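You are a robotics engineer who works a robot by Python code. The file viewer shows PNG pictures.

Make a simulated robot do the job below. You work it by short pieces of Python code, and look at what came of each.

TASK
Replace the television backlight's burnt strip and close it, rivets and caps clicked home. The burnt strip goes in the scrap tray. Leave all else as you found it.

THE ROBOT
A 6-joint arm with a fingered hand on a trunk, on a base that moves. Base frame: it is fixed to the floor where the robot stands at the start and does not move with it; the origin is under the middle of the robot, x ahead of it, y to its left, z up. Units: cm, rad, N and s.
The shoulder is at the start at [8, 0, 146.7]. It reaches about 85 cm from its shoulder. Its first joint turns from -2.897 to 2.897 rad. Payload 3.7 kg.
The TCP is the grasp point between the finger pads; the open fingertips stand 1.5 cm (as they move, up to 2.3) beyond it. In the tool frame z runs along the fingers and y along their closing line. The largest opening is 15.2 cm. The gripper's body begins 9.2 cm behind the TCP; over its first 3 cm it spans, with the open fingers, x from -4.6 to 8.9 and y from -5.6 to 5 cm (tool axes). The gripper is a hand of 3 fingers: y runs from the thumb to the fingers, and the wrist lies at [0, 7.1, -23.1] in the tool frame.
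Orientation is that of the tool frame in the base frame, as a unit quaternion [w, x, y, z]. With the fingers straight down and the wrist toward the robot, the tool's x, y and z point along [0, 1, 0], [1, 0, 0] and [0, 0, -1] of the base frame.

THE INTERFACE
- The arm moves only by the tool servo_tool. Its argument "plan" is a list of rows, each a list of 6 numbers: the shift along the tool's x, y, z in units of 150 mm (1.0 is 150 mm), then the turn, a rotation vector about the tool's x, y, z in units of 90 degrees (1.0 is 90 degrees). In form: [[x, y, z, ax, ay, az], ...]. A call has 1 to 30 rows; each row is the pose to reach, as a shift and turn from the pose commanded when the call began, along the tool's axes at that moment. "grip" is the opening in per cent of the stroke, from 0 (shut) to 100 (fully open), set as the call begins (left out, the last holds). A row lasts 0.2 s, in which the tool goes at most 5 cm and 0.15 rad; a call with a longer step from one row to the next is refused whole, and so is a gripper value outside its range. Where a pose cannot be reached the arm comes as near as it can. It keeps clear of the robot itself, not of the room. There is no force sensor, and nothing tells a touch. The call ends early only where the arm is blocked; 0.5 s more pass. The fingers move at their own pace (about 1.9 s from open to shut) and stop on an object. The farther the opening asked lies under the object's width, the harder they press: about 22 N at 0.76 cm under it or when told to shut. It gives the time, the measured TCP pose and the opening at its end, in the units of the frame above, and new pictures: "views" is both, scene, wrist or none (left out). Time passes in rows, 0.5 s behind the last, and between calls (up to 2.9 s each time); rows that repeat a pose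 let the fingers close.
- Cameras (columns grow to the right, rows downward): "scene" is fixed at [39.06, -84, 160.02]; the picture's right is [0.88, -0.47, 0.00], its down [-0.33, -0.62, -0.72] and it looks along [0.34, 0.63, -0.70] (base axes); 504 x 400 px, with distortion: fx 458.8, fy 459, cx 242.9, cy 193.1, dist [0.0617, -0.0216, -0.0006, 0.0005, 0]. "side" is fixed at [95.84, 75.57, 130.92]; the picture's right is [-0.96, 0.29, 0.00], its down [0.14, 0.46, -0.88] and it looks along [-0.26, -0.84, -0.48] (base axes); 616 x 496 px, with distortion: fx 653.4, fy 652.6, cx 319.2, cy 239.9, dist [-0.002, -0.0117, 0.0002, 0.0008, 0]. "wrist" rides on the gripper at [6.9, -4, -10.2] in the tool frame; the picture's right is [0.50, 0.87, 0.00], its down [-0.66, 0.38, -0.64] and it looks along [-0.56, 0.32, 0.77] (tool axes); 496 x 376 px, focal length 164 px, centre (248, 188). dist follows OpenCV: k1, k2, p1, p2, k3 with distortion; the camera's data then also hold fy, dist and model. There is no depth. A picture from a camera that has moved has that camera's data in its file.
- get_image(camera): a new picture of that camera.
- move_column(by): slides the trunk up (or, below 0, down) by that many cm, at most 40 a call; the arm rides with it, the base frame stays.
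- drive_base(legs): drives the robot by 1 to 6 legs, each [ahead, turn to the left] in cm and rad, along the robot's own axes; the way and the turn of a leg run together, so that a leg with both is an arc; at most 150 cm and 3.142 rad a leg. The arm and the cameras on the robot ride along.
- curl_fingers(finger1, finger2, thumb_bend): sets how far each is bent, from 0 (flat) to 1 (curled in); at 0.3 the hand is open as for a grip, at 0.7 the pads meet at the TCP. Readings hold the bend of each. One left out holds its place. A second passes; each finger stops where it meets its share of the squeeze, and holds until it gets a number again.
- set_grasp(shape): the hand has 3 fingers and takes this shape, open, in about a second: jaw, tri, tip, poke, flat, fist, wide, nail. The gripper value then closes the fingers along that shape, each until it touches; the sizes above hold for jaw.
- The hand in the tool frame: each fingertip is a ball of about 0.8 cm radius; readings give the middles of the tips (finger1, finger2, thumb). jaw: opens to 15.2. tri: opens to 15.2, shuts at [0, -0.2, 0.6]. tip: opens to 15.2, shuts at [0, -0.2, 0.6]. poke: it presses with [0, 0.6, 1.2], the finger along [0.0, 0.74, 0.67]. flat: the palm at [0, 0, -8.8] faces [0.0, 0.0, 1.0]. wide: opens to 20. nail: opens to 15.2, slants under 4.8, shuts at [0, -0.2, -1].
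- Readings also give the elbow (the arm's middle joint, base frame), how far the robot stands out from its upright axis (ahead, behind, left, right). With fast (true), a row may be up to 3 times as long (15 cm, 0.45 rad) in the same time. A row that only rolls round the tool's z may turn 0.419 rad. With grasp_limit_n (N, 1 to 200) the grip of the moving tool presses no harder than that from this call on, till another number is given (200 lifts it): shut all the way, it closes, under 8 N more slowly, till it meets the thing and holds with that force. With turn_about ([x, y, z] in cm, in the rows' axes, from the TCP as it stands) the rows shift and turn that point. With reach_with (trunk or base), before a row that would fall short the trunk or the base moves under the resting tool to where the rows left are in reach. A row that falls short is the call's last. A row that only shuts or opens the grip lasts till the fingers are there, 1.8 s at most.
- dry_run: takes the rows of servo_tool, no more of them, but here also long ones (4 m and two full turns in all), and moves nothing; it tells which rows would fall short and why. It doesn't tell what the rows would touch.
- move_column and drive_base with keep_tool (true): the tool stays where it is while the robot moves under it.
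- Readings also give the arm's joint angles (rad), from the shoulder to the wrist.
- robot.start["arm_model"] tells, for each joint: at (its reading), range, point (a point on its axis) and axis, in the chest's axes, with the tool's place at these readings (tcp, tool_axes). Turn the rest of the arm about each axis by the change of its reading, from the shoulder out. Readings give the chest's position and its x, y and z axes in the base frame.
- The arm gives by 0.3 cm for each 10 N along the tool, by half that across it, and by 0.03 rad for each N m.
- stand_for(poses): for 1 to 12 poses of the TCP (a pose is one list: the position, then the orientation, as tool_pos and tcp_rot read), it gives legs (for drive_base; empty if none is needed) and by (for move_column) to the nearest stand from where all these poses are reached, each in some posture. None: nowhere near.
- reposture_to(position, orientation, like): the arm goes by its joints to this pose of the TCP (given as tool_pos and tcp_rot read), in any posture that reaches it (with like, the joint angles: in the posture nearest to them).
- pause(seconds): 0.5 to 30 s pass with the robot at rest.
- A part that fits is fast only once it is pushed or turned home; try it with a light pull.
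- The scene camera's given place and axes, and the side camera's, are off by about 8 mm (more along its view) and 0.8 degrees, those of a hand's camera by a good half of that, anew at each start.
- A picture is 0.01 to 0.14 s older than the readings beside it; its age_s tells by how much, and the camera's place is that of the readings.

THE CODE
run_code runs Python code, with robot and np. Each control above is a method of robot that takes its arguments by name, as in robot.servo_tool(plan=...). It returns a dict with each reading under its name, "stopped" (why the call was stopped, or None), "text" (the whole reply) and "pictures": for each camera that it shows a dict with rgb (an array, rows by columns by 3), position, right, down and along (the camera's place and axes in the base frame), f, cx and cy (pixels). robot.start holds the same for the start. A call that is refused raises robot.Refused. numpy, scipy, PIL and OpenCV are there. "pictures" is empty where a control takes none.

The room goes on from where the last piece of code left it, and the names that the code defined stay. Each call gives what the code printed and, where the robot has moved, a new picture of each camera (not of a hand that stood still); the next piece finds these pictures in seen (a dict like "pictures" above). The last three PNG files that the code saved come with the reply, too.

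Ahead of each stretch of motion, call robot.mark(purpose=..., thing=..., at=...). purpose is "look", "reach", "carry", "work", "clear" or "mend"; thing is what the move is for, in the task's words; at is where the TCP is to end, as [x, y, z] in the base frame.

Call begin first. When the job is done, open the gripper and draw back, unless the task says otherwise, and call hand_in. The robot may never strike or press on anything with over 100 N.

Request:
begin()

```text
The code runs in /workdir/runs/start0.
time_s: 0.0
tool_pos: [32.27, -5.97, 79.82]
tcp_rot: [0.0, 0.707, 0.707, 0.001]
finger_gap: 15.18
shape: jaw
bend: [0.3, 0.3, 0.3]
fingertips: [[7.3, 4.21, 0.57], [-7.29, 4.18, 0.65], [0.0, -8.37, 0.59]]
joint angles: [0.187, 0.12, 0.0, 1.18, -0.131, -1.986, -0.197]
elbow: [15.66, -1.37, 113.1]
trunk travel left (down, up): [-82.7, 1.3]
robot x, y, heading: [-0.11, -0.07, 0.007]
stands out: [44.9, 26.8, 30.4, 30.4]
chest position: [-0.05, 0.01, 146.73]
chest axes: [[1.0, 0.0, 0.0], [0.0, 1.0, 0.0], [0.0, 0.0, 1.0]]
at 0 s; pictures: scene, wrist, side
```

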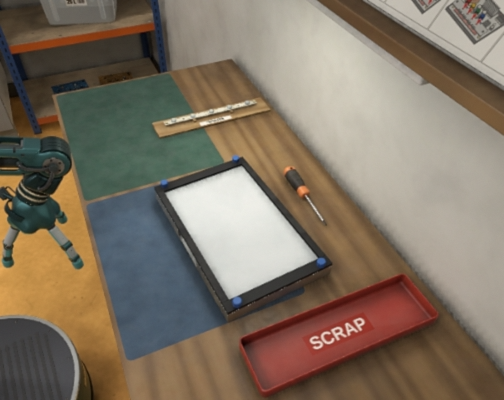

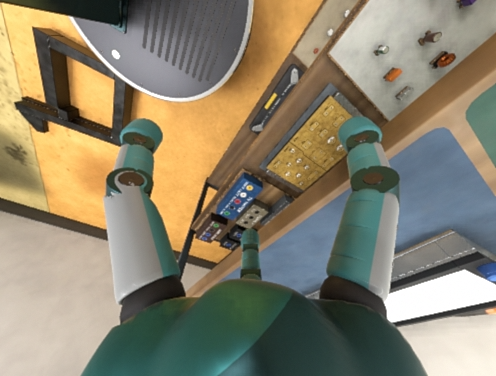

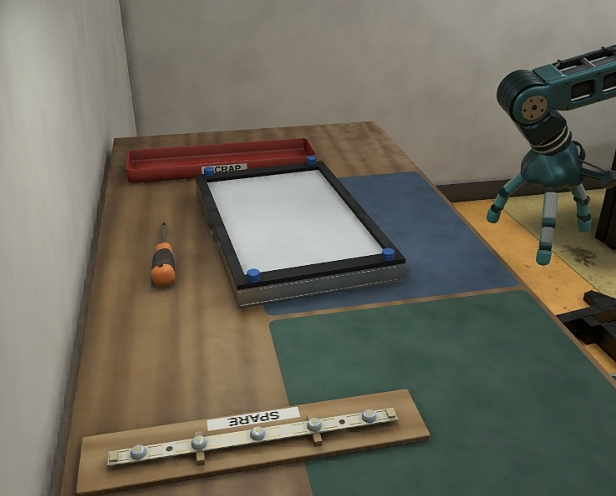

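```python
import numpy as np, cv2
from PIL import Image
st=robot.start
print(st.keys())
for k,v in st.items():
    if k not in('pictures','text'): print(k,v)
for k,p in st['pictures'].items():
    print(k,{a:b for a,b in p.items() if a!='rgb'})
def save(p,name,box=None,s=3):
    im=p['rgb'] if isinstance(p,dict) else p
    im=Image.fromarray(np.asarray(im).astype(np.uint8))
    if box: im=im.crop(box)
    im=im.resize((int(im.width*s),int(im.height*s)),Image.LANCZOS); im.save(name)
P0=st['pictures']
save(P0['scene'],'a.png',(130,70,450,400),4)
save(P0['side'],'b.png',(100,130,440,330),4)
save(P0['side'],'c.png',(60,370,450,496),4)
```

```text
dict_keys(['stopped', 'text', 'time_s', 'tool_pos', 'tcp_rot', 'finger_gap', 'shape', 'bend', 'fingertips', 'joint angles', 'elbow', 'trunk travel left (down, up)', 'robot x, y, heading', 'stands out', 'chest position', 'chest axes', 'pictures', 'arm_model'])
stopped None
time_s 0.0
tool_pos [32.27, -5.97, 79.82]
tcp_rot [0.0, 0.707, 0.707, 0.001]
finger_gap 15.18
shape jaw
bend [0.3, 0.3, 0.3]
fingertips [[7.3, 4.21, 0.57], [-7.29, 4.18, 0.65], [0.0, -8.37, 0.59]]
joint angles [0.187, 0.12, 0.0, 1.18, -0.131, -1.986, -0.197]
elbow [15.66, -1.37, 113.1]
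trunk travel left (down, up) [-82.7, 1.3]
robot x, y, heading [-0.11, -0.07, 0.007]
stands out [44.9, 26.8, 30.4, 30.4]
chest position [-0.05, 0.01, 146.73]
chest axes [[1.0, 0.0, 0.0], [0.0, 1.0, 0.0], [0.0, 0.0, 1.0]]
arm_model {'at': [0.18762, 0.12078, 0.0, 1.17949, -0.1316, -1.98636, -0.19792], 'range': [[-2.86234, 2.86234], [-1.15192, 2.16421], [0.0, 0.0], [0.03491, 2.56563], [-2.86234, 2.86234], [-2.00713, 0.95993], [-3.00197, 3.00197]], 'point': [[8.0, 0.0, 9.83], [8.0, 0.0, 0.01], [9.21, -0.23, -10.16], [15.46, -1.41, -33.45], [22.47, -2.74, -39.07], [39.32, -5.94, -43.82], [34.82, -5.94, -49.19]], 'axis': [[0.0, 0.0, -1.0], [-0.1865, -0.9825, 0.0], [0.0, 0.0, 0.0], [-0.1865, -0.9825, 0.0], [0.9468, -0.1797, -0.2671], [-0.1504, -0.9805, 0.1265], [-0.6427, -0.0003, -0.7662]], 'slides': [False, False, False, False, False, False, False], 'tcp': [32.25, -5.95, -66.88], 'tool_axes': [[-0.0003, 1.0, -0.0001], [1.0, 0.0003, 0.0002], [0.0002, -0.0001, -1.0]]}
scene {'position': array([ 39.06, -84.  , 160.02]), 'right': array([ 0.8834, -0.4685,  0.    ]), 'down': array([-0.3266, -0.6159, -0.7169]), 'along': array([ 0.3359,  0.6333, -0.6972]), 'f': 458.8, 'cx': 242.9, 'cy': 193.1, 'fy': 459.0, 'dist': array([ 0.0617, -0.0216, -0.0006,  0.0005,  0.    ]), 'model': 'radial', 'age_s': 0.074}
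wrist {'position': array([28.29,  0.97, 89.94]), 'right': array([ 0.8656,  0.5009, -0.    ]), 'down': array([ 0.3833, -0.6623,  0.6438]), 'along': array([ 0.3225, -0.5572, -0.7652]), 'f': 163.7, 'cx': 248.0, 'cy': 188.0, 'age_s': 0.054}
side {'position': array([ 95.84,  75.57, 130.92]), 'right': array([-0.9561,  0.2931,  0.    ]), 'down': array([ 0.1409,  0.4596, -0.8769]), 'along': array([-0.257 , -0.8384, -0.4807]), 'f': 653.4, 'cx': 319.2, 'cy': 239.9, 'fy': 652.6, 'dist': array([-0.002 , -0.0117,  0.0002,  0.0008,  0.    ]), 'model': 'radial', 'age_s': 0.093}
at 0 s; pictures: a.png, b.png, c.png
```

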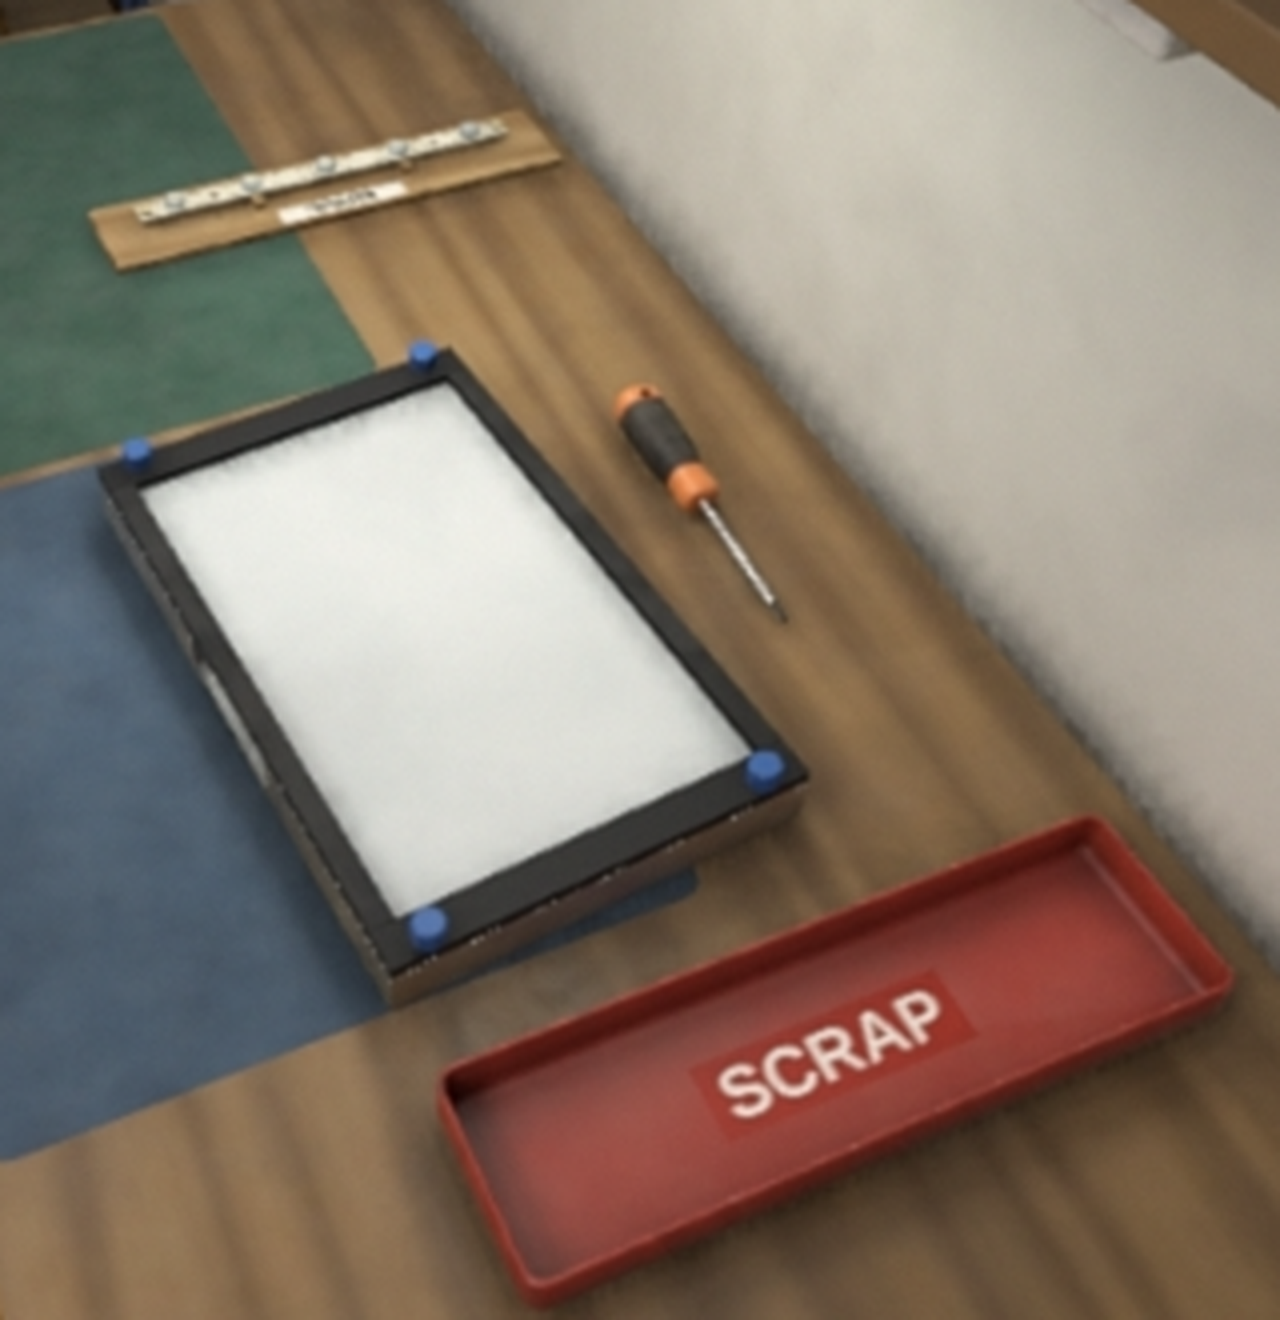

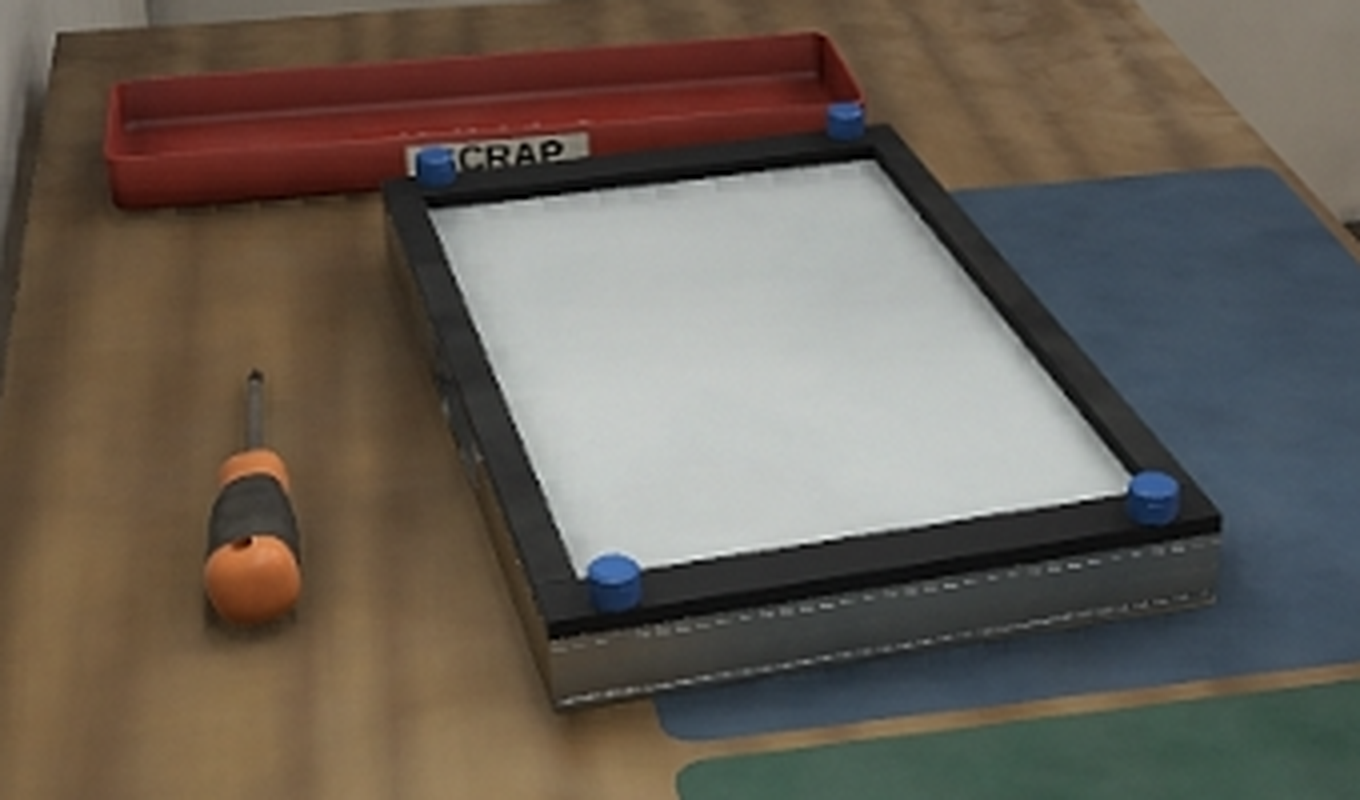

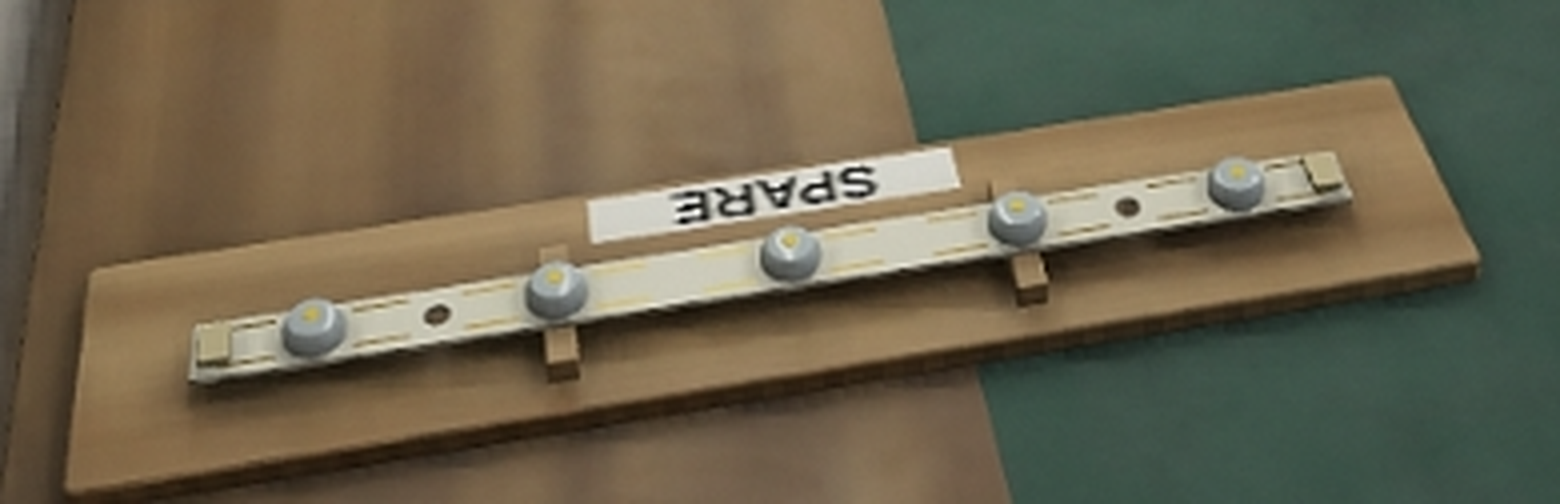

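```python
from scipy.spatial.transform import Rotation as Rot
from scipy.optimize import least_squares
def camR(p): 
    R=np.array([p['right'],p['down'],p['along']],float)
    u,s,vt=np.linalg.svd(R); return u@vt
def camK(p): return np.array([[p['f'],0,p['cx']],[0,p.get('fy',p['f']),p['cy']],[0,0,1.]])
def camD(p): return np.array(p.get('dist',np.zeros(5)),float)
def proj(p,X):
    X=np.atleast_2d(np.array(X,float)); R=camR(p)
    Xc=(X-np.array(p['position']))@R.T
    uv,_=cv2.projectPoints(Xc,np.zeros(3),np.zeros(3),camK(p),camD(p))
    return uv.reshape(-1,2)
def ray(p,uv):
    n=cv2.undistortPoints(np.array(uv,float).reshape(1,1,2),camK(p),camD(p)).ravel()
    d=camR(p).T@np.array([n[0],n[1],1.]); return np.array(p['position'],float),d/np.linalg.norm(d)
def onz(p,uv,z):
    o,d=ray(p,uv); return o+d*(z-o[2])/d[2]
def tri(*obs):
    A=np.zeros((3,3));b=np.zeros(3);rs=[]
    for p,uv in obs:
        o,d=ray(p,uv);M=np.eye(3)-np.outer(d,d);A+=M;b+=M@o;rs.append((o,d))
    X=np.linalg.solve(A,b)
    return X,[np.linalg.norm(np.cross(X-o,d)) for o,d in rs]
np.set_printoptions(precision=2,suppress=True,linewidth=150)
def A(x,y): return (130+x/4-0.5,70+y/4-0.5)
def B(x,y): return (100+x/4-0.5,130+y/4-0.5)
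def C(x,y): return (60+x/4-0.5,370+y/4-0.5)
pts={'capNL':(A(137,449),B(1154,486)),'capFL':(A(423,351),B(614,568)),'capFR':(A(765,764),B(434,157)),'capNR':(A(428,921),B(845,111)),
'frNL':(A(98,470),B(1221,516)),'frFL':(A(450,347),B(549,625)),'frFR':(A(808,772),B(383,182)),'frNR':(A(390,972),B(888,124)),
'sdtip':(A(785,620),B(256,370)),
'led1':(A(176,199),C(1237,172)),'led2':(A(252,181),C(1017,206)),'led3':(A(326,163),C(790,241)),'led4':(A(399,146),C(555,277)),'led5':(A(470,128),C(312,315)),
'h1':(A(214,195),C(1128,207)),'h2':(A(434,143),C(437,314)),
'bd1':(A(89,214),C(1478,260)),'bd2':(A(119,266),C(1388,76)),'bd3':(A(562,157),C(91,271)),'bd4':(A(520,110),C(66,490)),
'trayNL':(A(443,1080),B(862,100)),'trayNR':(A(533,1295),B(822,34)),'trayFR':(A(1232,980),B(113,86)),'trayFL':(A(1095,818),B(108,158)),
'matblue':(A(697,885),B(960,190))}
for k,(a,b) in pts.items():
    X,e=tri((P0['scene'],a),(P0['side'],b)); print(k,X,np.round(e,2))
save(P0['scene'],'a.png',(380,0,504,100),8)
save(P0['wrist'],'b.png',None,2.5)
save(P0['scene'],'c.png',(140,170,260,330),8)
```

```text
capNL [61.14 -1.59 83.06] [0.39 0.39]
capFL [81.29 -1.37 83.1 ] [0.62 0.62]
capFR [ 81.7  -39.67  83.31] [0.73 0.73]
capNR [ 61.6  -39.99  83.36] [0.54 0.54]
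frNL [58.68 -0.88 81.76] [0.39 0.39]
frFL [83.82 -0.41 81.78] [0.64 0.64]
frFR [ 84.11 -40.4   82.02] [0.74 0.74]
frNR [ 59.08 -40.9   82.05] [0.55 0.55]
sdtip [ 91.42 -28.77  78.78] [0.78 0.78]
led1 [74.53 26.1  80.03] [0.47 0.47]
led2 [80.58 25.65 80.04] [0.55 0.55]
led3 [86.63 25.23 80.08] [0.63 0.63]
led4 [92.7  24.78 80.08] [0.69 0.69]
led5 [98.78 24.41 80.15] [0.73 0.73]
h1 [77.56 26.   79.5 ] [0.53 0.53]
h2 [95.73 24.66 79.53] [0.73 0.73]
bd1 [68.75 29.51 78.38] [0.5 0.5]
bd2 [68.31 22.22 78.58] [0.41 0.41]
bd3 [104.42  19.62  78.62] [0.78 0.78]
bd4 [104.87  26.99  78.63] [0.84 0.84]
trayNL [ 58.85 -46.56  81.19] [0.44 0.44]
trayNR [ 57.89 -56.92  81.09] [0.61 0.61]
trayFR [ 95.62 -59.31  81.  ] [0.96 0.96]
trayFL [ 96.32 -49.09  81.09] [0.95 0.95]
matblue [ 65.38 -40.63  81.69] [9.18 9.18]
at 0 s; pictures: a.png, b.png, c.png
```

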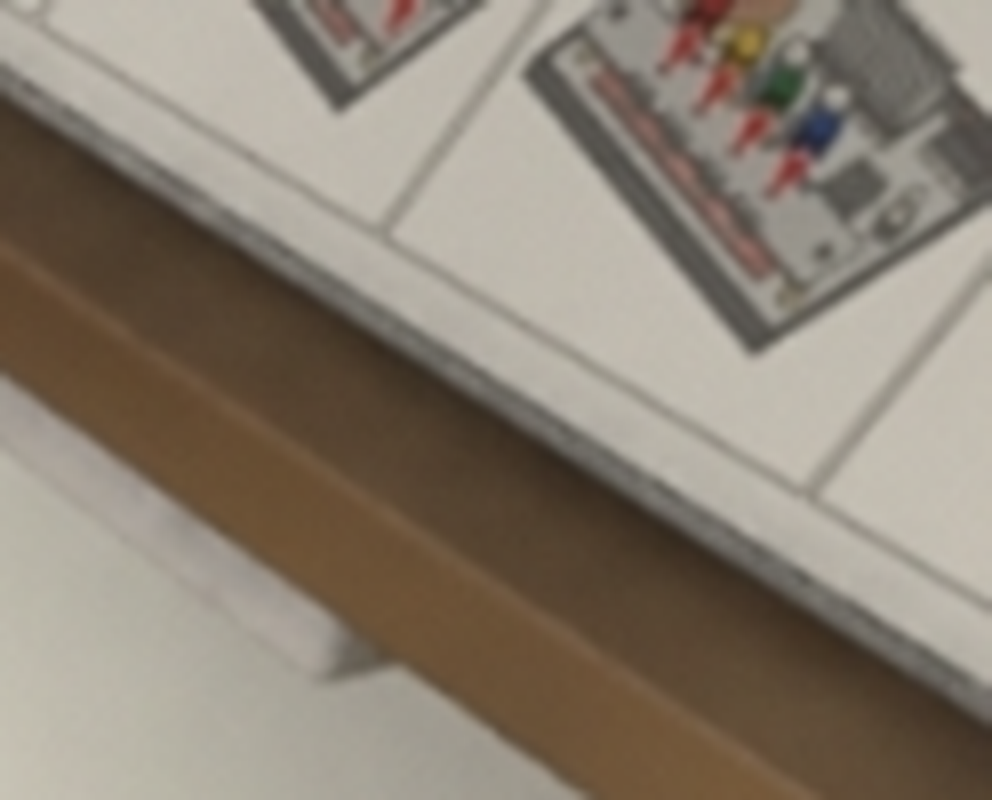

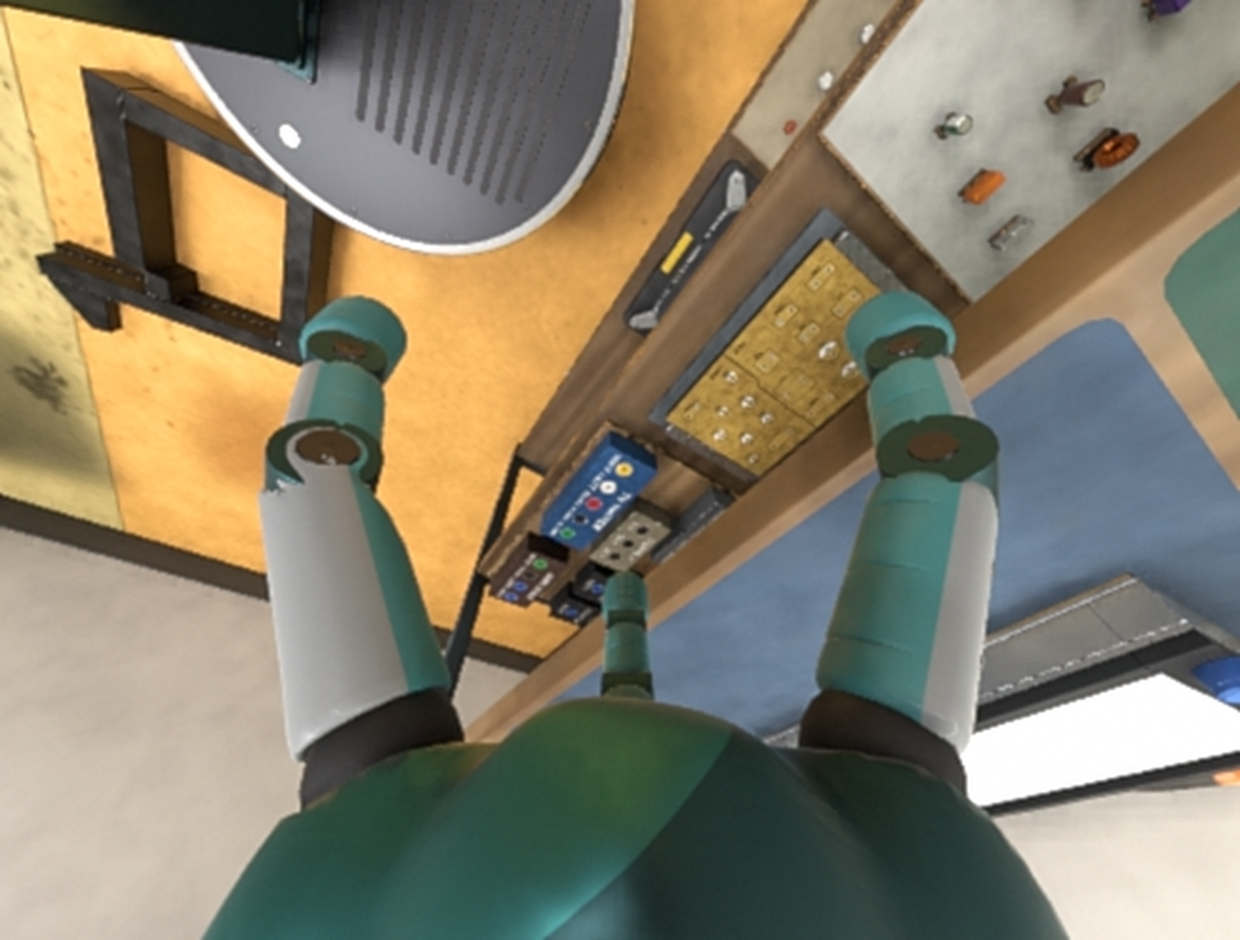

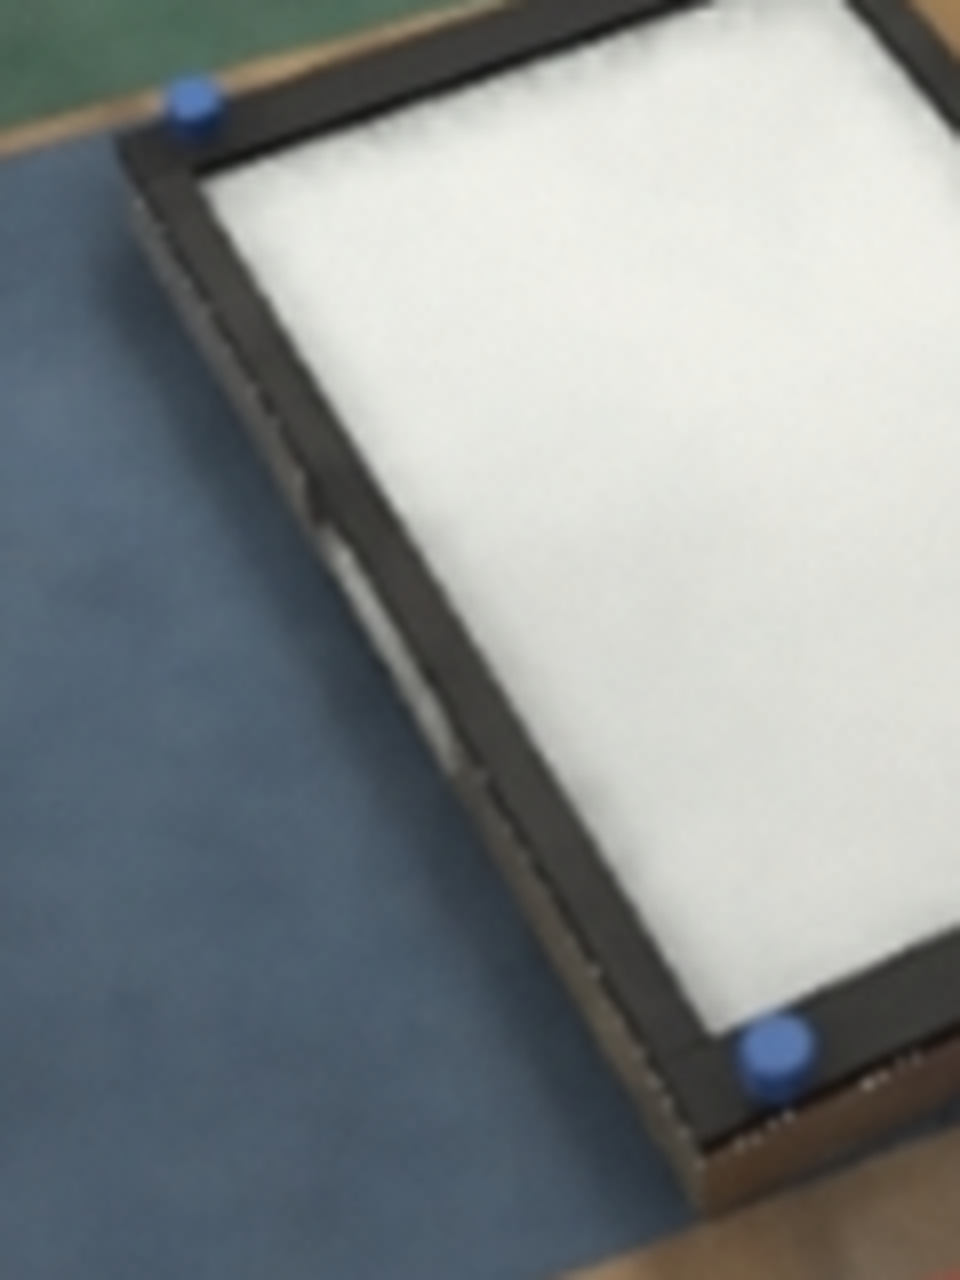

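```python
sc,sd,wr=P0['scene'],P0['side'],P0['wrist']
for uv in [(54,96),(84,203),(128,398),(232,60),(440,312),(500,385)]: print('scene',uv,onz(sc,uv,78))
for uv in [(371,122),(520,283),(614,385),(114,138),(62,490)]: print('side',uv,onz(sd,uv,78))
def W(x,y): return (x/2.5-.5,y/2.5-.5)
for uv in [W(1240,85),W(970,305),W(470,735)]: print('wr edge',uv,onz(wr,uv,75.),onz(wr,uv,78.))
for uv in [W(810,0),W(520,445)]: print('shelf edge',[onz(wr,uv,z) for z in (0,10,15,20,30)])
for uv in [W(632,20),W(580,190),W(450,252)]: print('base edge',[onz(wr,uv,z) for z in (20,25,30,35)])
for uv in [(318,0),(504,128)]: print('wall shelf edge',[onz(sc,uv,z) for z in (115,120,125,130,135)])
am=st['arm_model']
q0=np.array(am['at']);rng=np.array(am['range']);pt=np.array(am['point']);ax=np.array(am['axis'])
T0=np.eye(4);T0[:3,:3]=np.array(am['tool_axes']).T;T0[:3,3]=am['tcp']
def fk(q,allpts=False):
    T=np.eye(4);ps=[]
    for i in range(7):
        ps.append((T@np.r_[pt[i],1])[:3])
        if np.linalg.norm(ax[i])<.5: continue
        R=Rot.from_rotvec(ax[i]/np.linalg.norm(ax[i])*(q[i]-q0[i])).as_matrix()
        M=np.eye(4);M[:3,:3]=R;M[:3,3]=pt[i]-R@pt[i];T=T@M
    return (T@T0,np.array(ps)) if allpts else T@T0
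idx=[0,1,3,4,5,6]
def ik(p,R,qs):
    def f(x):
        q=np.zeros(7);q[idx]=x;T=fk(q)
        return np.r_[T[:3,3]-p,30*Rot.from_matrix(T[:3,:3]@R.T).as_rotvec()]
    x0=np.clip(np.array(qs)[idx],rng[idx,0]+1e-3,rng[idx,1]-1e-3)
    r=least_squares(f,x0,bounds=(rng[idx,0],rng[idx,1]),max_nfev=60)
    q=np.zeros(7);q[idx]=r.x;return q,np.linalg.norm(r.fun)
def Rdown(yaw):
    # yaw (deg): direction of the tool's y in the base frame
    a=np.radians(yaw);y=np.array([np.cos(a),np.sin(a),0]);z=np.array([0,0,-1.]);return np.c_[np.cross(y,z),y,z]
def quat(R):
    q=Rot.from_matrix(R).as_quat();return [q[3],q[0],q[1],q[2]]
print(Rdown(0),quat(Rdown(0)))
print(np.linalg.norm(pt[3]-pt[1]),np.linalg.norm(pt[5]-pt[3]))
for yaw in (0,90,-90,180):
    for P in ([61.4,-1.5,82.5],[81.5,-39.7,82.5],[86.6,25.2,79.5]):
        try: r=robot.stand_for(poses=[list(P)+quat(Rdown(yaw))]); print(yaw,P,r['text'])
        except Exception as e: print(e)
```

```text
scene (54, 96) [45.74 58.76 78.  ]
scene (84, 203) [41.92  5.93 78.  ]
scene (128, 398) [ 36.92 -45.32  78.  ]
scene (232, 60) [107.49  53.48  78.  ]
scene (440, 312) [ 97.43 -58.16  78.  ]
scene (500, 385) [ 95.87 -73.61  78.  ]
side (371, 122) [ 37.01 -71.92  78.  ]
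side (520, 283) [42.64  5.02 78.  ]
side (614, 385) [44.38 28.27 78.  ]
side (114, 138) [ 99.17 -78.81  78.  ]
side (62, 490) [107.14  25.23  78.  ]
wr edge (495.5, 33.5) [42.1   9.95 75.  ] [39.33  8.15 78.  ]
wr edge (387.5, 121.5) [41.45  2.99 75.  ] [38.81  2.58 78.  ]
wr edge (187.5, 293.5) [ 38.94 -48.89  75.  ] [ 36.8  -38.88  78.  ]
shelf edge [array([45.03, 27.03,  0.  ]), array([43.16, 24.13, 10.  ]), array([42.23, 22.68, 15.  ]), array([41.3 , 21.23, 20.  ]), array([39.44, 18.33, 30.  ])]
shelf edge [array([ 37.63, -70.25,   0.  ]), array([ 36.59, -62.33,  10.  ]), array([ 36.07, -58.37,  15.  ]), array([ 35.55, -54.41,  20.  ]), array([ 34.51, -46.5 ,  30.  ])]
base edge [array([24.62,  9.8 , 20.  ]), array([24.88,  9.17, 25.  ]), array([25.14,  8.54, 30.  ]), array([25.41,  7.91, 35.  ])]
base edge [array([26.66, -7.86, 20.  ]), array([26.78, -7.23, 25.  ]), array([26.89, -6.6 , 30.  ]), array([27.01, -5.97, 35.  ])]
base edge [array([ 12.85, -24.99,  20.  ]), array([ 13.96, -23.13,  25.  ]), array([ 15.06, -21.28,  30.  ]), array([ 16.16, -19.42,  35.  ])]
wall shelf edge [array([108.34,   7.73, 115.  ]), array([100.65,  -2.45, 120.  ]), array([ 92.95, -12.64, 125.  ]), array([ 85.26, -22.83, 130.  ]), array([ 77.56, -33.02, 135.  ])]
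wall shelf edge [array([104.96, -49.54, 115.  ]), array([ 97.64, -53.37, 120.  ]), array([ 90.32, -57.2 , 125.  ]), array([ 83.  , -61.02, 130.  ]), array([ 75.69, -64.85, 135.  ])]
[[-0.  1.  0.]
 [ 1.  0.  0.]
 [ 0.  0. -1.]] [np.float64(0.0), np.float64(0.7071067811865475), np.float64(0.7071067811865475), np.float64(0.0)]
34.31051296614494 26.40752544257034
0 [61.4, -1.5, 82.5] legs: None
by: None
0 [81.5, -39.7, 82.5] legs: None
by: None
0 [86.6, 25.2, 79.5] legs: None
by: None
90 [61.4, -1.5, 82.5] legs: [[0.0, 1.107], [16.77, 0.0], [0.0, -1.107]]
by: -30.0
90 [81.5, -39.7, 82.5] legs: None
by: None
90 [86.6, 25.2, 79.5] legs: None
by: None
-90 [61.4, -1.5, 82.5] legs: [[0.0, -0.785], [10.61, 0.0], [0.0, 0.785]]
by: -20.0
-90 [81.5, -39.7, 82.5] legs: None
by: None
-90 [86.6, 25.2, 79.5] legs: None
by: None
180 [61.4, -1.5, 82.5] legs: [[0.0, 0.785], [10.61, 0.0], [0.0, -0.785]]
by: -20.0
180 [81.5, -39.7, 82.5] legs: None
by: None
180 [86.6, 25.2, 79.5] legs: None
by: None
at 0 s; pictures: scene, wrist, side
```

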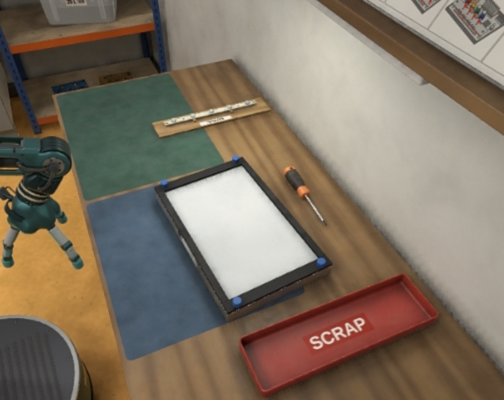

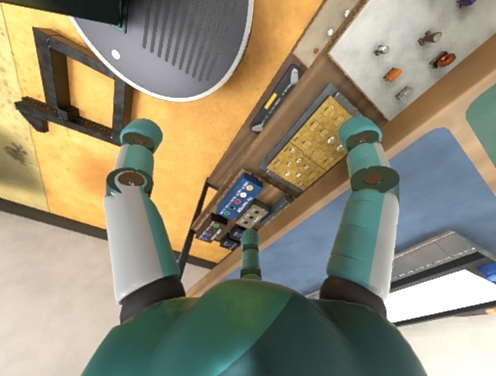

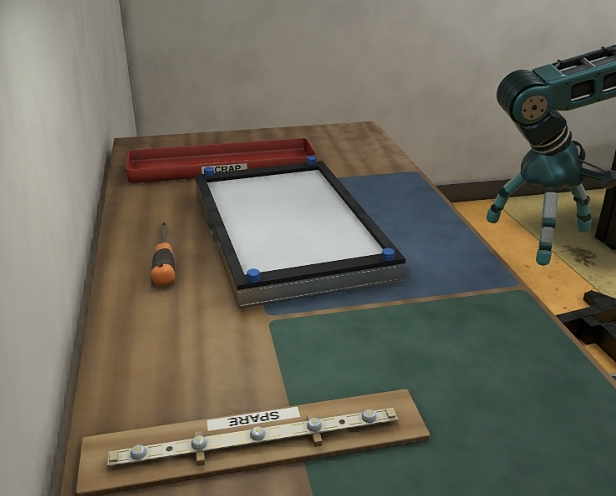

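```python
for uv in [W(330,210),W(325,320),W(85,68),W(295,362),W(40,262)]: print('floor thing',onz(wr,uv,0),onz(wr,uv,5),onz(wr,uv,10))
def Rz(a): return Rot.from_euler('z',a).as_matrix()
def ikw(P,R,base,zc,qs):
    Rb=Rz(base[2]); return ik(Rb.T@(np.array(P)-[base[0],base[1],zc]),Rb.T@R,qs)
base=(10,-20.5,-0.05);zc=114.7
for nm,P in dict(NL=[61.2,-1.6,83],FL=[81.3,-1.4,83],FLup=[81.3,-1.4,88],FR=[81.7,-39.7,83],NR=[61.6,-40,83],mid=[71.4,-20.6,80],bar=[59.7,-20.6,82],park=[50,-40,79],park2=[70,8,79],tray=[73,-52.6,80]).items():
    q=np.array([0,1,0,1,0.7,-1.2,1.5]); out=[]
    for th in range(60,215,5):
        best=None
        q1,e=ikw(P,Rdown(th),base,zc,q)
        if e>0.05:
            for s in (1,-1):
                for s2 in (1,-1):
                    q2,e2=ikw(P,Rdown(th),base,zc,[0,1,0,1,0.7*s,-1.2,2*s2])
                    if e2<e:q1,e=q2,e2
        if e<0.05: q=q1; out.append((th,q1))
    print(nm,[o[0] for o in out])
    for th,q1 in out:
        if th in (120,150,160,180): print('    ',th,q1[idx],'elbow z',fk(q1,True)[1][3]+[base[0],base[1],zc])
```

```text
floor thing [-12.86 -36.57   0.  ] [-10.57 -34.48   5.  ] [ -8.29 -32.39  10.  ]
floor thing [-11.67 -59.55   0.  ] [ -9.45 -56.19   5.  ] [ -7.23 -52.82  10.  ]
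floor thing [-48.14 -35.08  -0.  ] [-43.89 -33.07   5.  ] [-39.64 -31.07  10.  ]
floor thing [-16.8  -73.87   0.  ] [-14.3  -69.71   5.  ] [-11.79 -65.55  10.  ]
floor thing [-62.34 -75.46   0.  ] [-57.3  -71.21   5.  ] [-52.26 -66.96  10.  ]
NL [140, 145, 150, 155, 160, 165, 170, 175, 180, 185, 190]
     150 [-0.6   0.64  1.75 -0.65 -1.93 -2.44] elbow z [37.04 -7.42 89.34]
     160 [-0.59  0.61  1.8  -0.55 -1.88 -2.57] elbow z [36.76 -8.05 88.82]
     180 [-0.54  0.58  1.87 -0.32 -1.8  -2.83] elbow z [36.54 -9.37 88.07]
FL [170, 175, 180, 185, 190, 205, 210]
     180 [-0.38  1.2   0.51 -0.24 -1.06 -2.76] elbow z [ 48.7   -8.11 105.7 ]
FLup [165, 170, 175, 180, 185, 190, 205, 210]
     180 [-0.38  1.24  0.62 -0.23 -1.2  -2.8 ] elbow z [ 48.99  -7.99 106.96]
FR [140, 145, 150, 155, 170, 175, 180, 185]
     150 [ 0.21  1.21  0.5  -0.2  -1.04 -2.84] elbow z [ 50.44 -27.39 105.89]
     180 [ 0.27  1.22  0.47  0.24 -1.03  2.77] elbow z [ 50.06 -29.39 106.31]
NR [90, 95, 100, 105, 110, 115, 120, 125, 130, 135, 140, 145, 170, 175, 180, 185, 190, 195, 200, 205, 210]
     120 [ 0.26  0.6   1.82 -0.46 -1.84 -2.67] elbow z [ 39.51 -26.29  88.62]
     180 [ 0.43  0.59  1.86  0.31 -1.8   2.83] elbow z [ 37.78 -29.61  88.19]
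mid [85, 90, 95, 100, 105, 110, 115, 120, 125, 130, 135, 140, 145, 150, 155, 160, 165, 170, 190, 195, 200, 205, 210]
     120 [-0.18  0.76  1.36 -0.65 -1.76 -2.21] elbow z [ 43.68 -15.87  92.43]
     150 [-0.13  0.68  1.52 -0.37 -1.6  -2.67] elbow z [ 42.03 -17.34  90.43]
     160 [-0.11  0.67  1.55 -0.26 -1.56 -2.82] elbow z [ 41.71 -17.93  90.05]
bar [130, 135, 140, 145, 150, 155, 160, 165, 195, 200, 205, 210]
     150 [-0.16  0.45  2.09 -0.41 -1.91 -2.78] elbow z [ 35.8  -17.68  85.51]
     160 [-0.13  0.44  2.11 -0.28 -1.89 -2.9 ] elbow z [ 35.51 -18.26  85.29]
park [100, 105, 110, 115, 120, 125, 130, 135, 160, 165, 170, 175, 180, 185, 190, 195, 200]
     120 [ 0.38  0.29  2.22 -0.4  -1.89 -2.77] elbow z [ 30.11 -25.3   82.97]
     160 [ 0.53  0.27  2.26  0.16 -1.84  3.  ] elbow z [ 28.66 -26.78  82.71]
     180 [ 0.6   0.29  2.22  0.43 -1.89  2.75] elbow z [ 28.8  -27.95  83.01]
park2 [125, 130, 135, 140, 145, 150, 155, 160, 165, 170, 175, 180, 185, 190, 195, 200]
     150 [-0.67  0.97  0.89 -0.62 -1.52 -2.08] elbow z [41.65 -1.94 98.17]
     160 [-0.65  0.92  0.99 -0.55 -1.47 -2.26] elbow z [41.2  -2.7  96.76]
     180 [-0.62  0.85  1.13 -0.36 -1.38 -2.61] elbow z [40.77 -4.2  94.88]
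tray [100, 105, 110, 115, 120, 125, 130, 135, 140, 160, 165, 170, 175, 180, 185, 190, 195, 200]
     120 [ 0.41  1.04  0.77 -0.39 -1.22 -2.53] elbow z [ 46.59 -32.97 100.42]
     160 [ 0.49  0.99  0.87  0.14 -1.18  2.94] elbow z [ 44.8  -34.95  98.9 ]
     180 [ 0.53  1.04  0.76  0.39 -1.22  2.53] elbow z [ 44.84 -36.39 100.42]
at 0 s; pictures: none, as the robot has not moved
```

```python
save(wr,'a.png',(0,0,270,170),5)
save(sd,'b.png',(500,160,616,400),6)
save(sc,'c.png',(0,280,140,400),7)
```

```text
at 0 s; pictures: a.png, b.png, c.png
```

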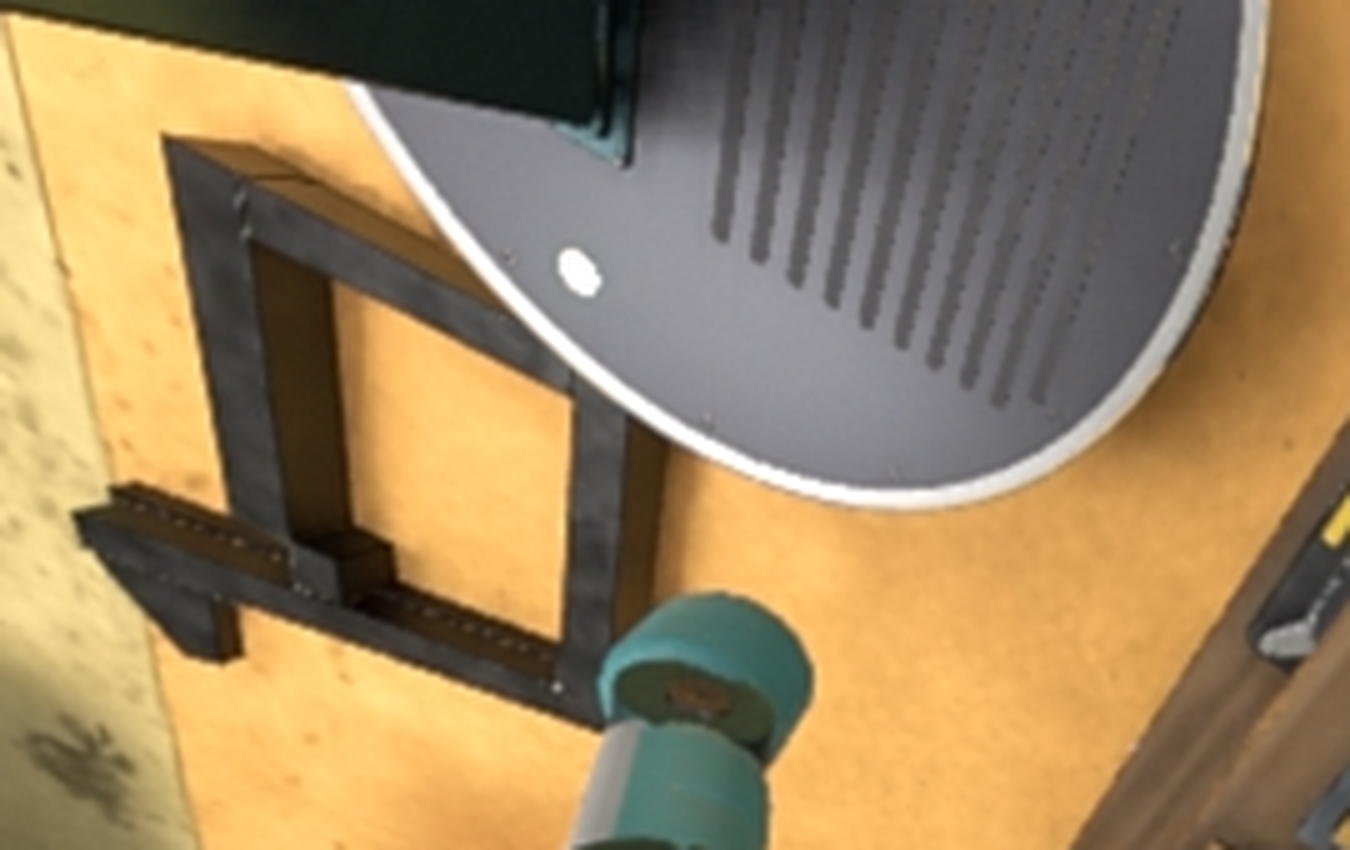

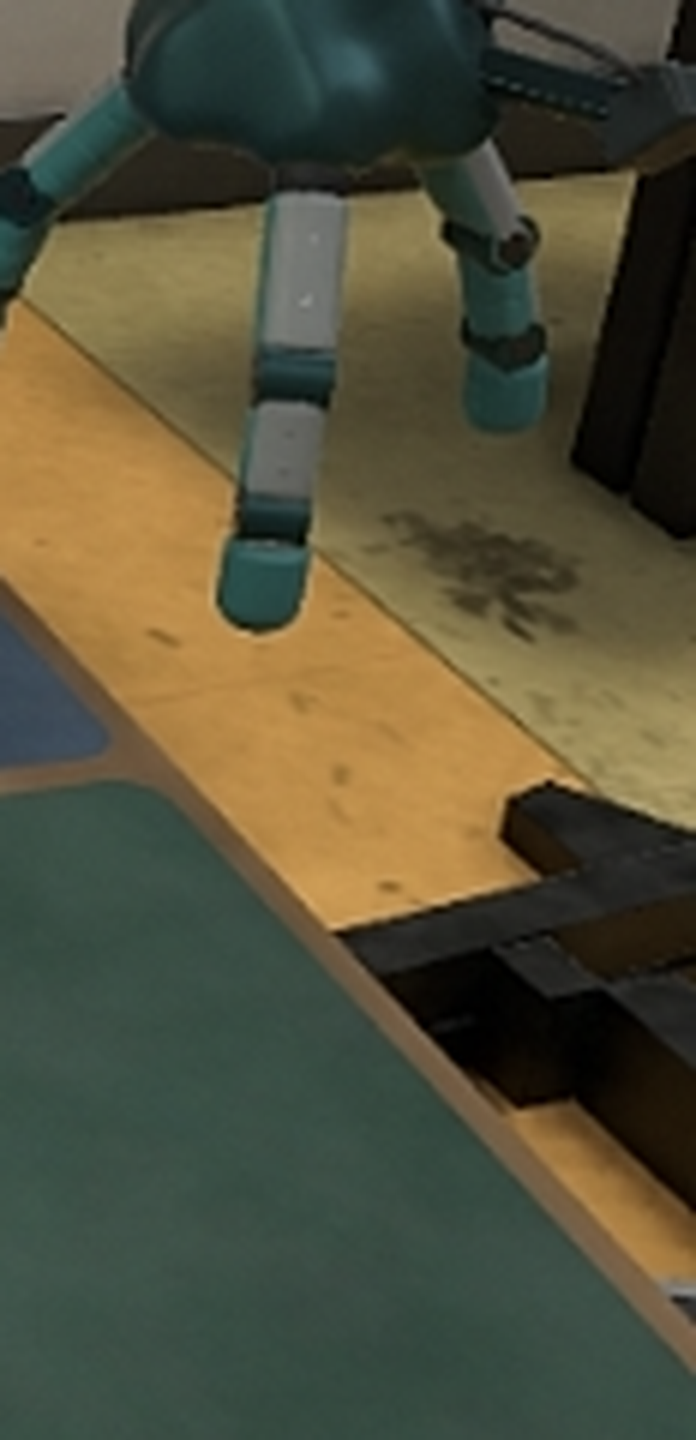

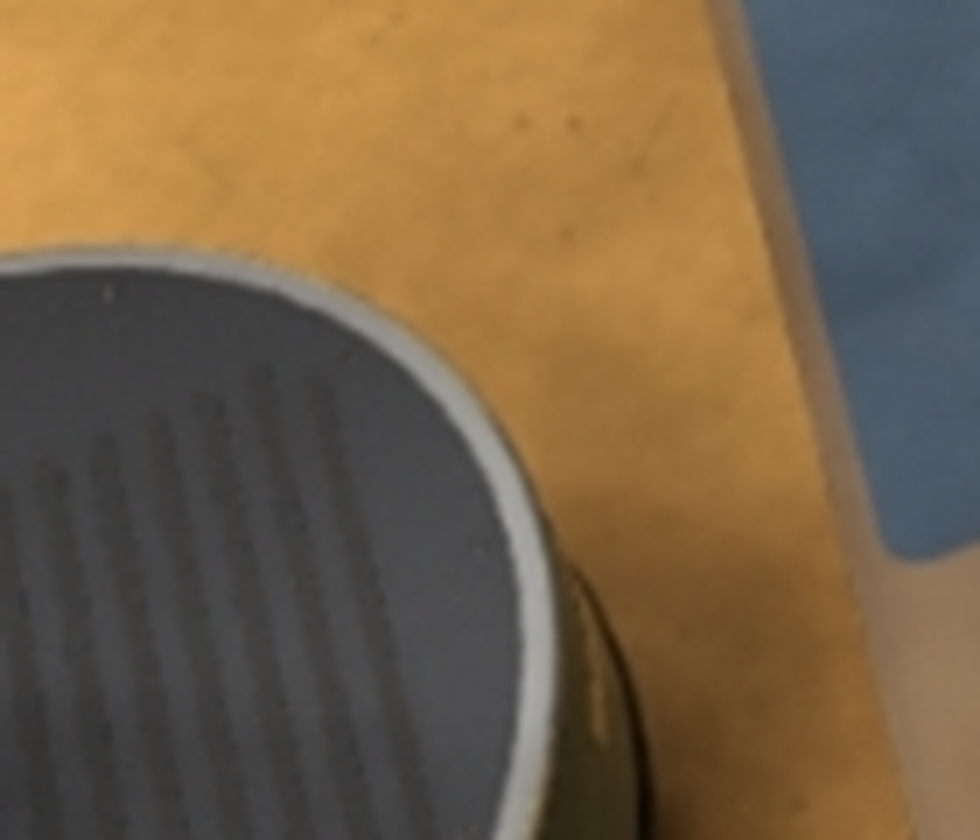

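```python
def Wa(x,y): return (x/5-.5,y/5-.5)
def Sb(x,y): return (500+x/6-.5,160+y/6-.5)
print(tri((wr,Wa(340,603)),(sd,Sb(495,950))))
print(tri((wr,Wa(338,565)),(sd,Sb(550,997))))
print(tri((wr,Wa(293,585)),(sd,Sb(548,935))))
print(tri((wr,Wa(222,660)),(sd,Sb(507,800))))
print(tri((wr,Wa(392,545)),(sd,Sb(520,1105))))
for z in (8,10,12):
  print(z,[onz(wr,Wa(*u),z) for u in [(165,135),(570,365),(627,410),(615,620),(600,725)]])
print([onz(wr,Wa(*u),0) for u in [(668,445),(655,590),(255,148),(430,240),(332,280),(350,520)]])
# base rim
def Sc(x,y): return (x/7-.5,280+y/7-.5)
for z in (26,28,30,32):
    print(z,[np.hypot(*onz(sc,Sc(*u),z)[:2]).round(1) for u in [(0,250),(200,250),(400,335),(530,500),(555,700)]],[np.hypot(*onz(wr,Wa(*u),z)[:2]).round(1) for u in [(350,90),(570,380),(900,507),(1150,395),(1268,50)]])
print([onz(sc,Sc(*u),z) for u in [(575,570),(620,640),(652,780)] for z in (0,5)])
```

```text
(array([-35.47, -65.36,   7.37]), [np.float64(0.6721434515587406), np.float64(0.6721434515587296)])
(array([-35.7 , -61.33,   7.05]), [np.float64(0.8977010816718463), np.float64(0.8977010816718471)])
(array([-39.39, -65.88,   7.12]), [np.float64(0.5878405920013756), np.float64(0.5878405920013763)])
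(array([-49.47, -81.75,   3.94]), [np.float64(0.44615715436708026), np.float64(0.4461571543671006)])
(array([-36.99, -62.67,  -1.44]), [np.float64(0.7427310568197949), np.float64(0.742731056819798)])
8 [array([-41.64, -31.98,   8.  ]), array([-16.  , -32.73,   8.  ]), array([-11.69, -33.84,   8.  ]), array([-11.28, -53.74,   8.  ]), array([-11.86, -66.8 ,   8.  ])]
10 [array([-39.93, -31.18,  10.  ]), array([-14.92, -31.9 ,  10.  ]), array([-10.72, -32.99,  10.  ]), array([-10.32, -52.4 ,  10.  ]), array([-10.88, -65.15,  10.  ])]
12 [array([-38.22, -30.38,  12.  ]), array([-13.83, -31.08,  12.  ]), array([ -9.74, -32.14,  12.  ]), array([ -9.35, -51.07,  12.  ]), array([ -9.9 , -63.49,  12.  ])]
[array([-11.99, -38.4 ,   0.  ]), array([-11.73, -53.51,   0.  ]), array([-42.48, -32.59,   0.  ]), array([-30.79, -32.2 ,   0.  ]), array([-38.17, -39.47,   0.  ]), array([-38.84, -61.43,   0.  ])]
26 [np.float64(25.6), np.float64(25.3), np.float64(25.1), np.float64(25.7), np.float64(26.1)] [np.float64(24.5), np.float64(27.0), np.float64(27.0), np.float64(27.8), np.float64(26.8)]
28 [np.float64(24.2), np.float64(24.3), np.float64(24.7), np.float64(25.9), np.float64(26.7)] [np.float64(23.1), np.float64(25.9), np.float64(26.6), np.float64(27.8), np.float64(26.8)]
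30 [np.float64(22.8), np.float64(23.3), np.float64(24.4), np.float64(26.2), np.float64(27.4)] [np.float64(21.7), np.float64(24.9), np.float64(26.2), np.float64(27.8), np.float64(26.8)]
32 [np.float64(21.5), np.float64(22.5), np.float64(24.2), np.float64(26.5), np.float64(28.0)] [np.float64(20.3), np.float64(23.9), np.float64(25.9), np.float64(27.7), np.float64(26.8)]
[array([24.24, 12.01,  0.  ]), array([24.7 ,  9.01,  5.  ]), array([25.35,  7.25,  0.  ]), array([25.78,  4.4 ,  5.  ]), array([25.  , -0.47,  0.  ]), array([25.44, -3.08,  5.  ])]
at 0 s; pictures: none, as the robot has not moved
```

```python
class S: pass
S.r=st; S.log=[]; S.pics=[]
def Rq(q): return Rot.from_quat([q[1],q[2],q[3],q[0]]).as_matrix()
def pose(r=None):
    r=r or S.r; return np.array(r['tool_pos'],float),Rq(r['tcp_rot'])
def Rtilt(yaw,tilt=0,az=0):
    # fingers lean outward by tilt (deg) toward the azimuth az (deg)
    a=np.radians(az); axis=np.array([np.sin(a),-np.cos(a),0])
    return Rot.from_rotvec(axis*np.radians(tilt)).as_matrix()@Rdown(yaw)
def yawof(R): return np.degrees(np.arctan2(R[1,1],R[0,1]))%360
def show(r):
    p,R=pose(r)
    print('t',r['time_s'],'pos',p,'yaw %.1f'%yawof(R),'z',np.round(R[:,2],3).tolist(),'gap',r['finger_gap'],'stopped',r['stopped'])
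    print('   q',r['joint angles'],'tips',r['fingertips'],'bend',r['bend'],'base',r['robot x, y, heading'],'chest',r['chest position'],'elbow',r['elbow'])
def keep(r,quiet=False):
    S.r=r; S.log.append({k:v for k,v in r.items() if k!='pictures'})
    if not quiet: show(r)
    if r['stopped'] or 'short' in r['text']: print(r['text'])
    return r
def rows_of(poses,p0,R0):
    return [list(R0.T@(p-p0)/15)+list(Rot.from_matrix(R0.T@R).as_rotvec()/(np.pi/2)) for p,R in poses]
def path(way,p0,R0,v=3.5,w=0.12,vend=None,blend=True):
    # way: list of (pos,R[,speed]); a smooth run through them
    P=[p0]+[np.array(a[0],float) for a in way]; Rs=[R0]+[a[1] for a in way]
    dense=[];tt=[0]
    for i in range(len(way)):
        vv=way[i][2] if len(way[i])>2 else v
        rv=Rot.from_matrix(Rs[i].T@Rs[i+1]).as_rotvec()
        T=max(np.linalg.norm(P[i+1]-P[i])/vv,np.linalg.norm(rv)/w,1e-6); tt.append(tt[-1]+T); dense.append(rv)
    T=tt[-1]; e=min(1.5,T); n=max(1,int(np.ceil(T+e)))
    ts=np.linspace(0,n,n*40+1); sp=np.clip(np.minimum(ts,n-ts)/e,0,1); s=np.r_[0,np.cumsum((sp[1:]+sp[:-1])/2)]; s=s/s[-1]*T
    out=[]
    for k in range(1,n+1):
        u=s[k*40]; i=min(len(way)-1,max(0,np.searchsorted(tt,u)-1)); f=min(1,(u-tt[i])/(tt[i+1]-tt[i]))
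        out.append((P[i]+f*(P[i+1]-P[i]),Rs[i]@Rot.from_rotvec(dense[i]*f).as_matrix()))
    return out
def go(way,grip=None,v=3.5,w=0.12,hold=0,dry=False,start=None,quiet=False,**kw):
    p0,R0=start if start is not None else pose()
    ps=path(way,p0,R0,v,w); ps+= [ps[-1]]*hold
    if dry:
        r=robot.dry_run(plan=[[float(x) for x in a] for a in rows_of(ps[::max(1,int(np.ceil(len(ps)/29)))]+[ps[-1]],p0,R0)][:30]); print(len(ps),r['text']); return r
    while ps:
        ch,ps=ps[:30],ps[30:]
        a=dict(plan=[[float(x) for x in a] for a in rows_of(ch,p0,R0)],**kw)
        if grip is not None: a['grip']=float(grip)
        r=keep(robot.servo_tool(**a),quiet); p0,R0=ch[-1]; S.cmd=(p0,R0)
        if r['stopped']: break
    return r
def mark(p,t,at): robot.mark(purpose=p,thing=t,at=[float(x) for x in at])
def snap(tag,cams=('wrist','scene','side')):
    d={}
    for c in cams:
        r=robot.get_image(camera=c); d[c]=r['pictures'][c]
    d['r']=S.r; d['tag']=tag; S.pics.append(d); return d
S.pics.append(dict(P0,r=st,tag='start'))
R1=Rtilt(0,25,0)
print(ikw([37,-5,87],R1,(0,0,0),146.7,q0))
go([([37,-5,87],R1)],dry=True)
```

```text
(array([ 0.19, -0.11,  0.  ,  1.76, -0.05, -1.9 , -0.2 ]), np.float64(2.1884875991477027e-14))
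6 every row is in reach
fingertips at the last pose, as now bent (base frame): [[41.0, 2.3, 88.2], [41.1, -12.3, 88.2], [29.6, -5.0, 82.9]]
at 0 s; pictures: scene, wrist, side
```

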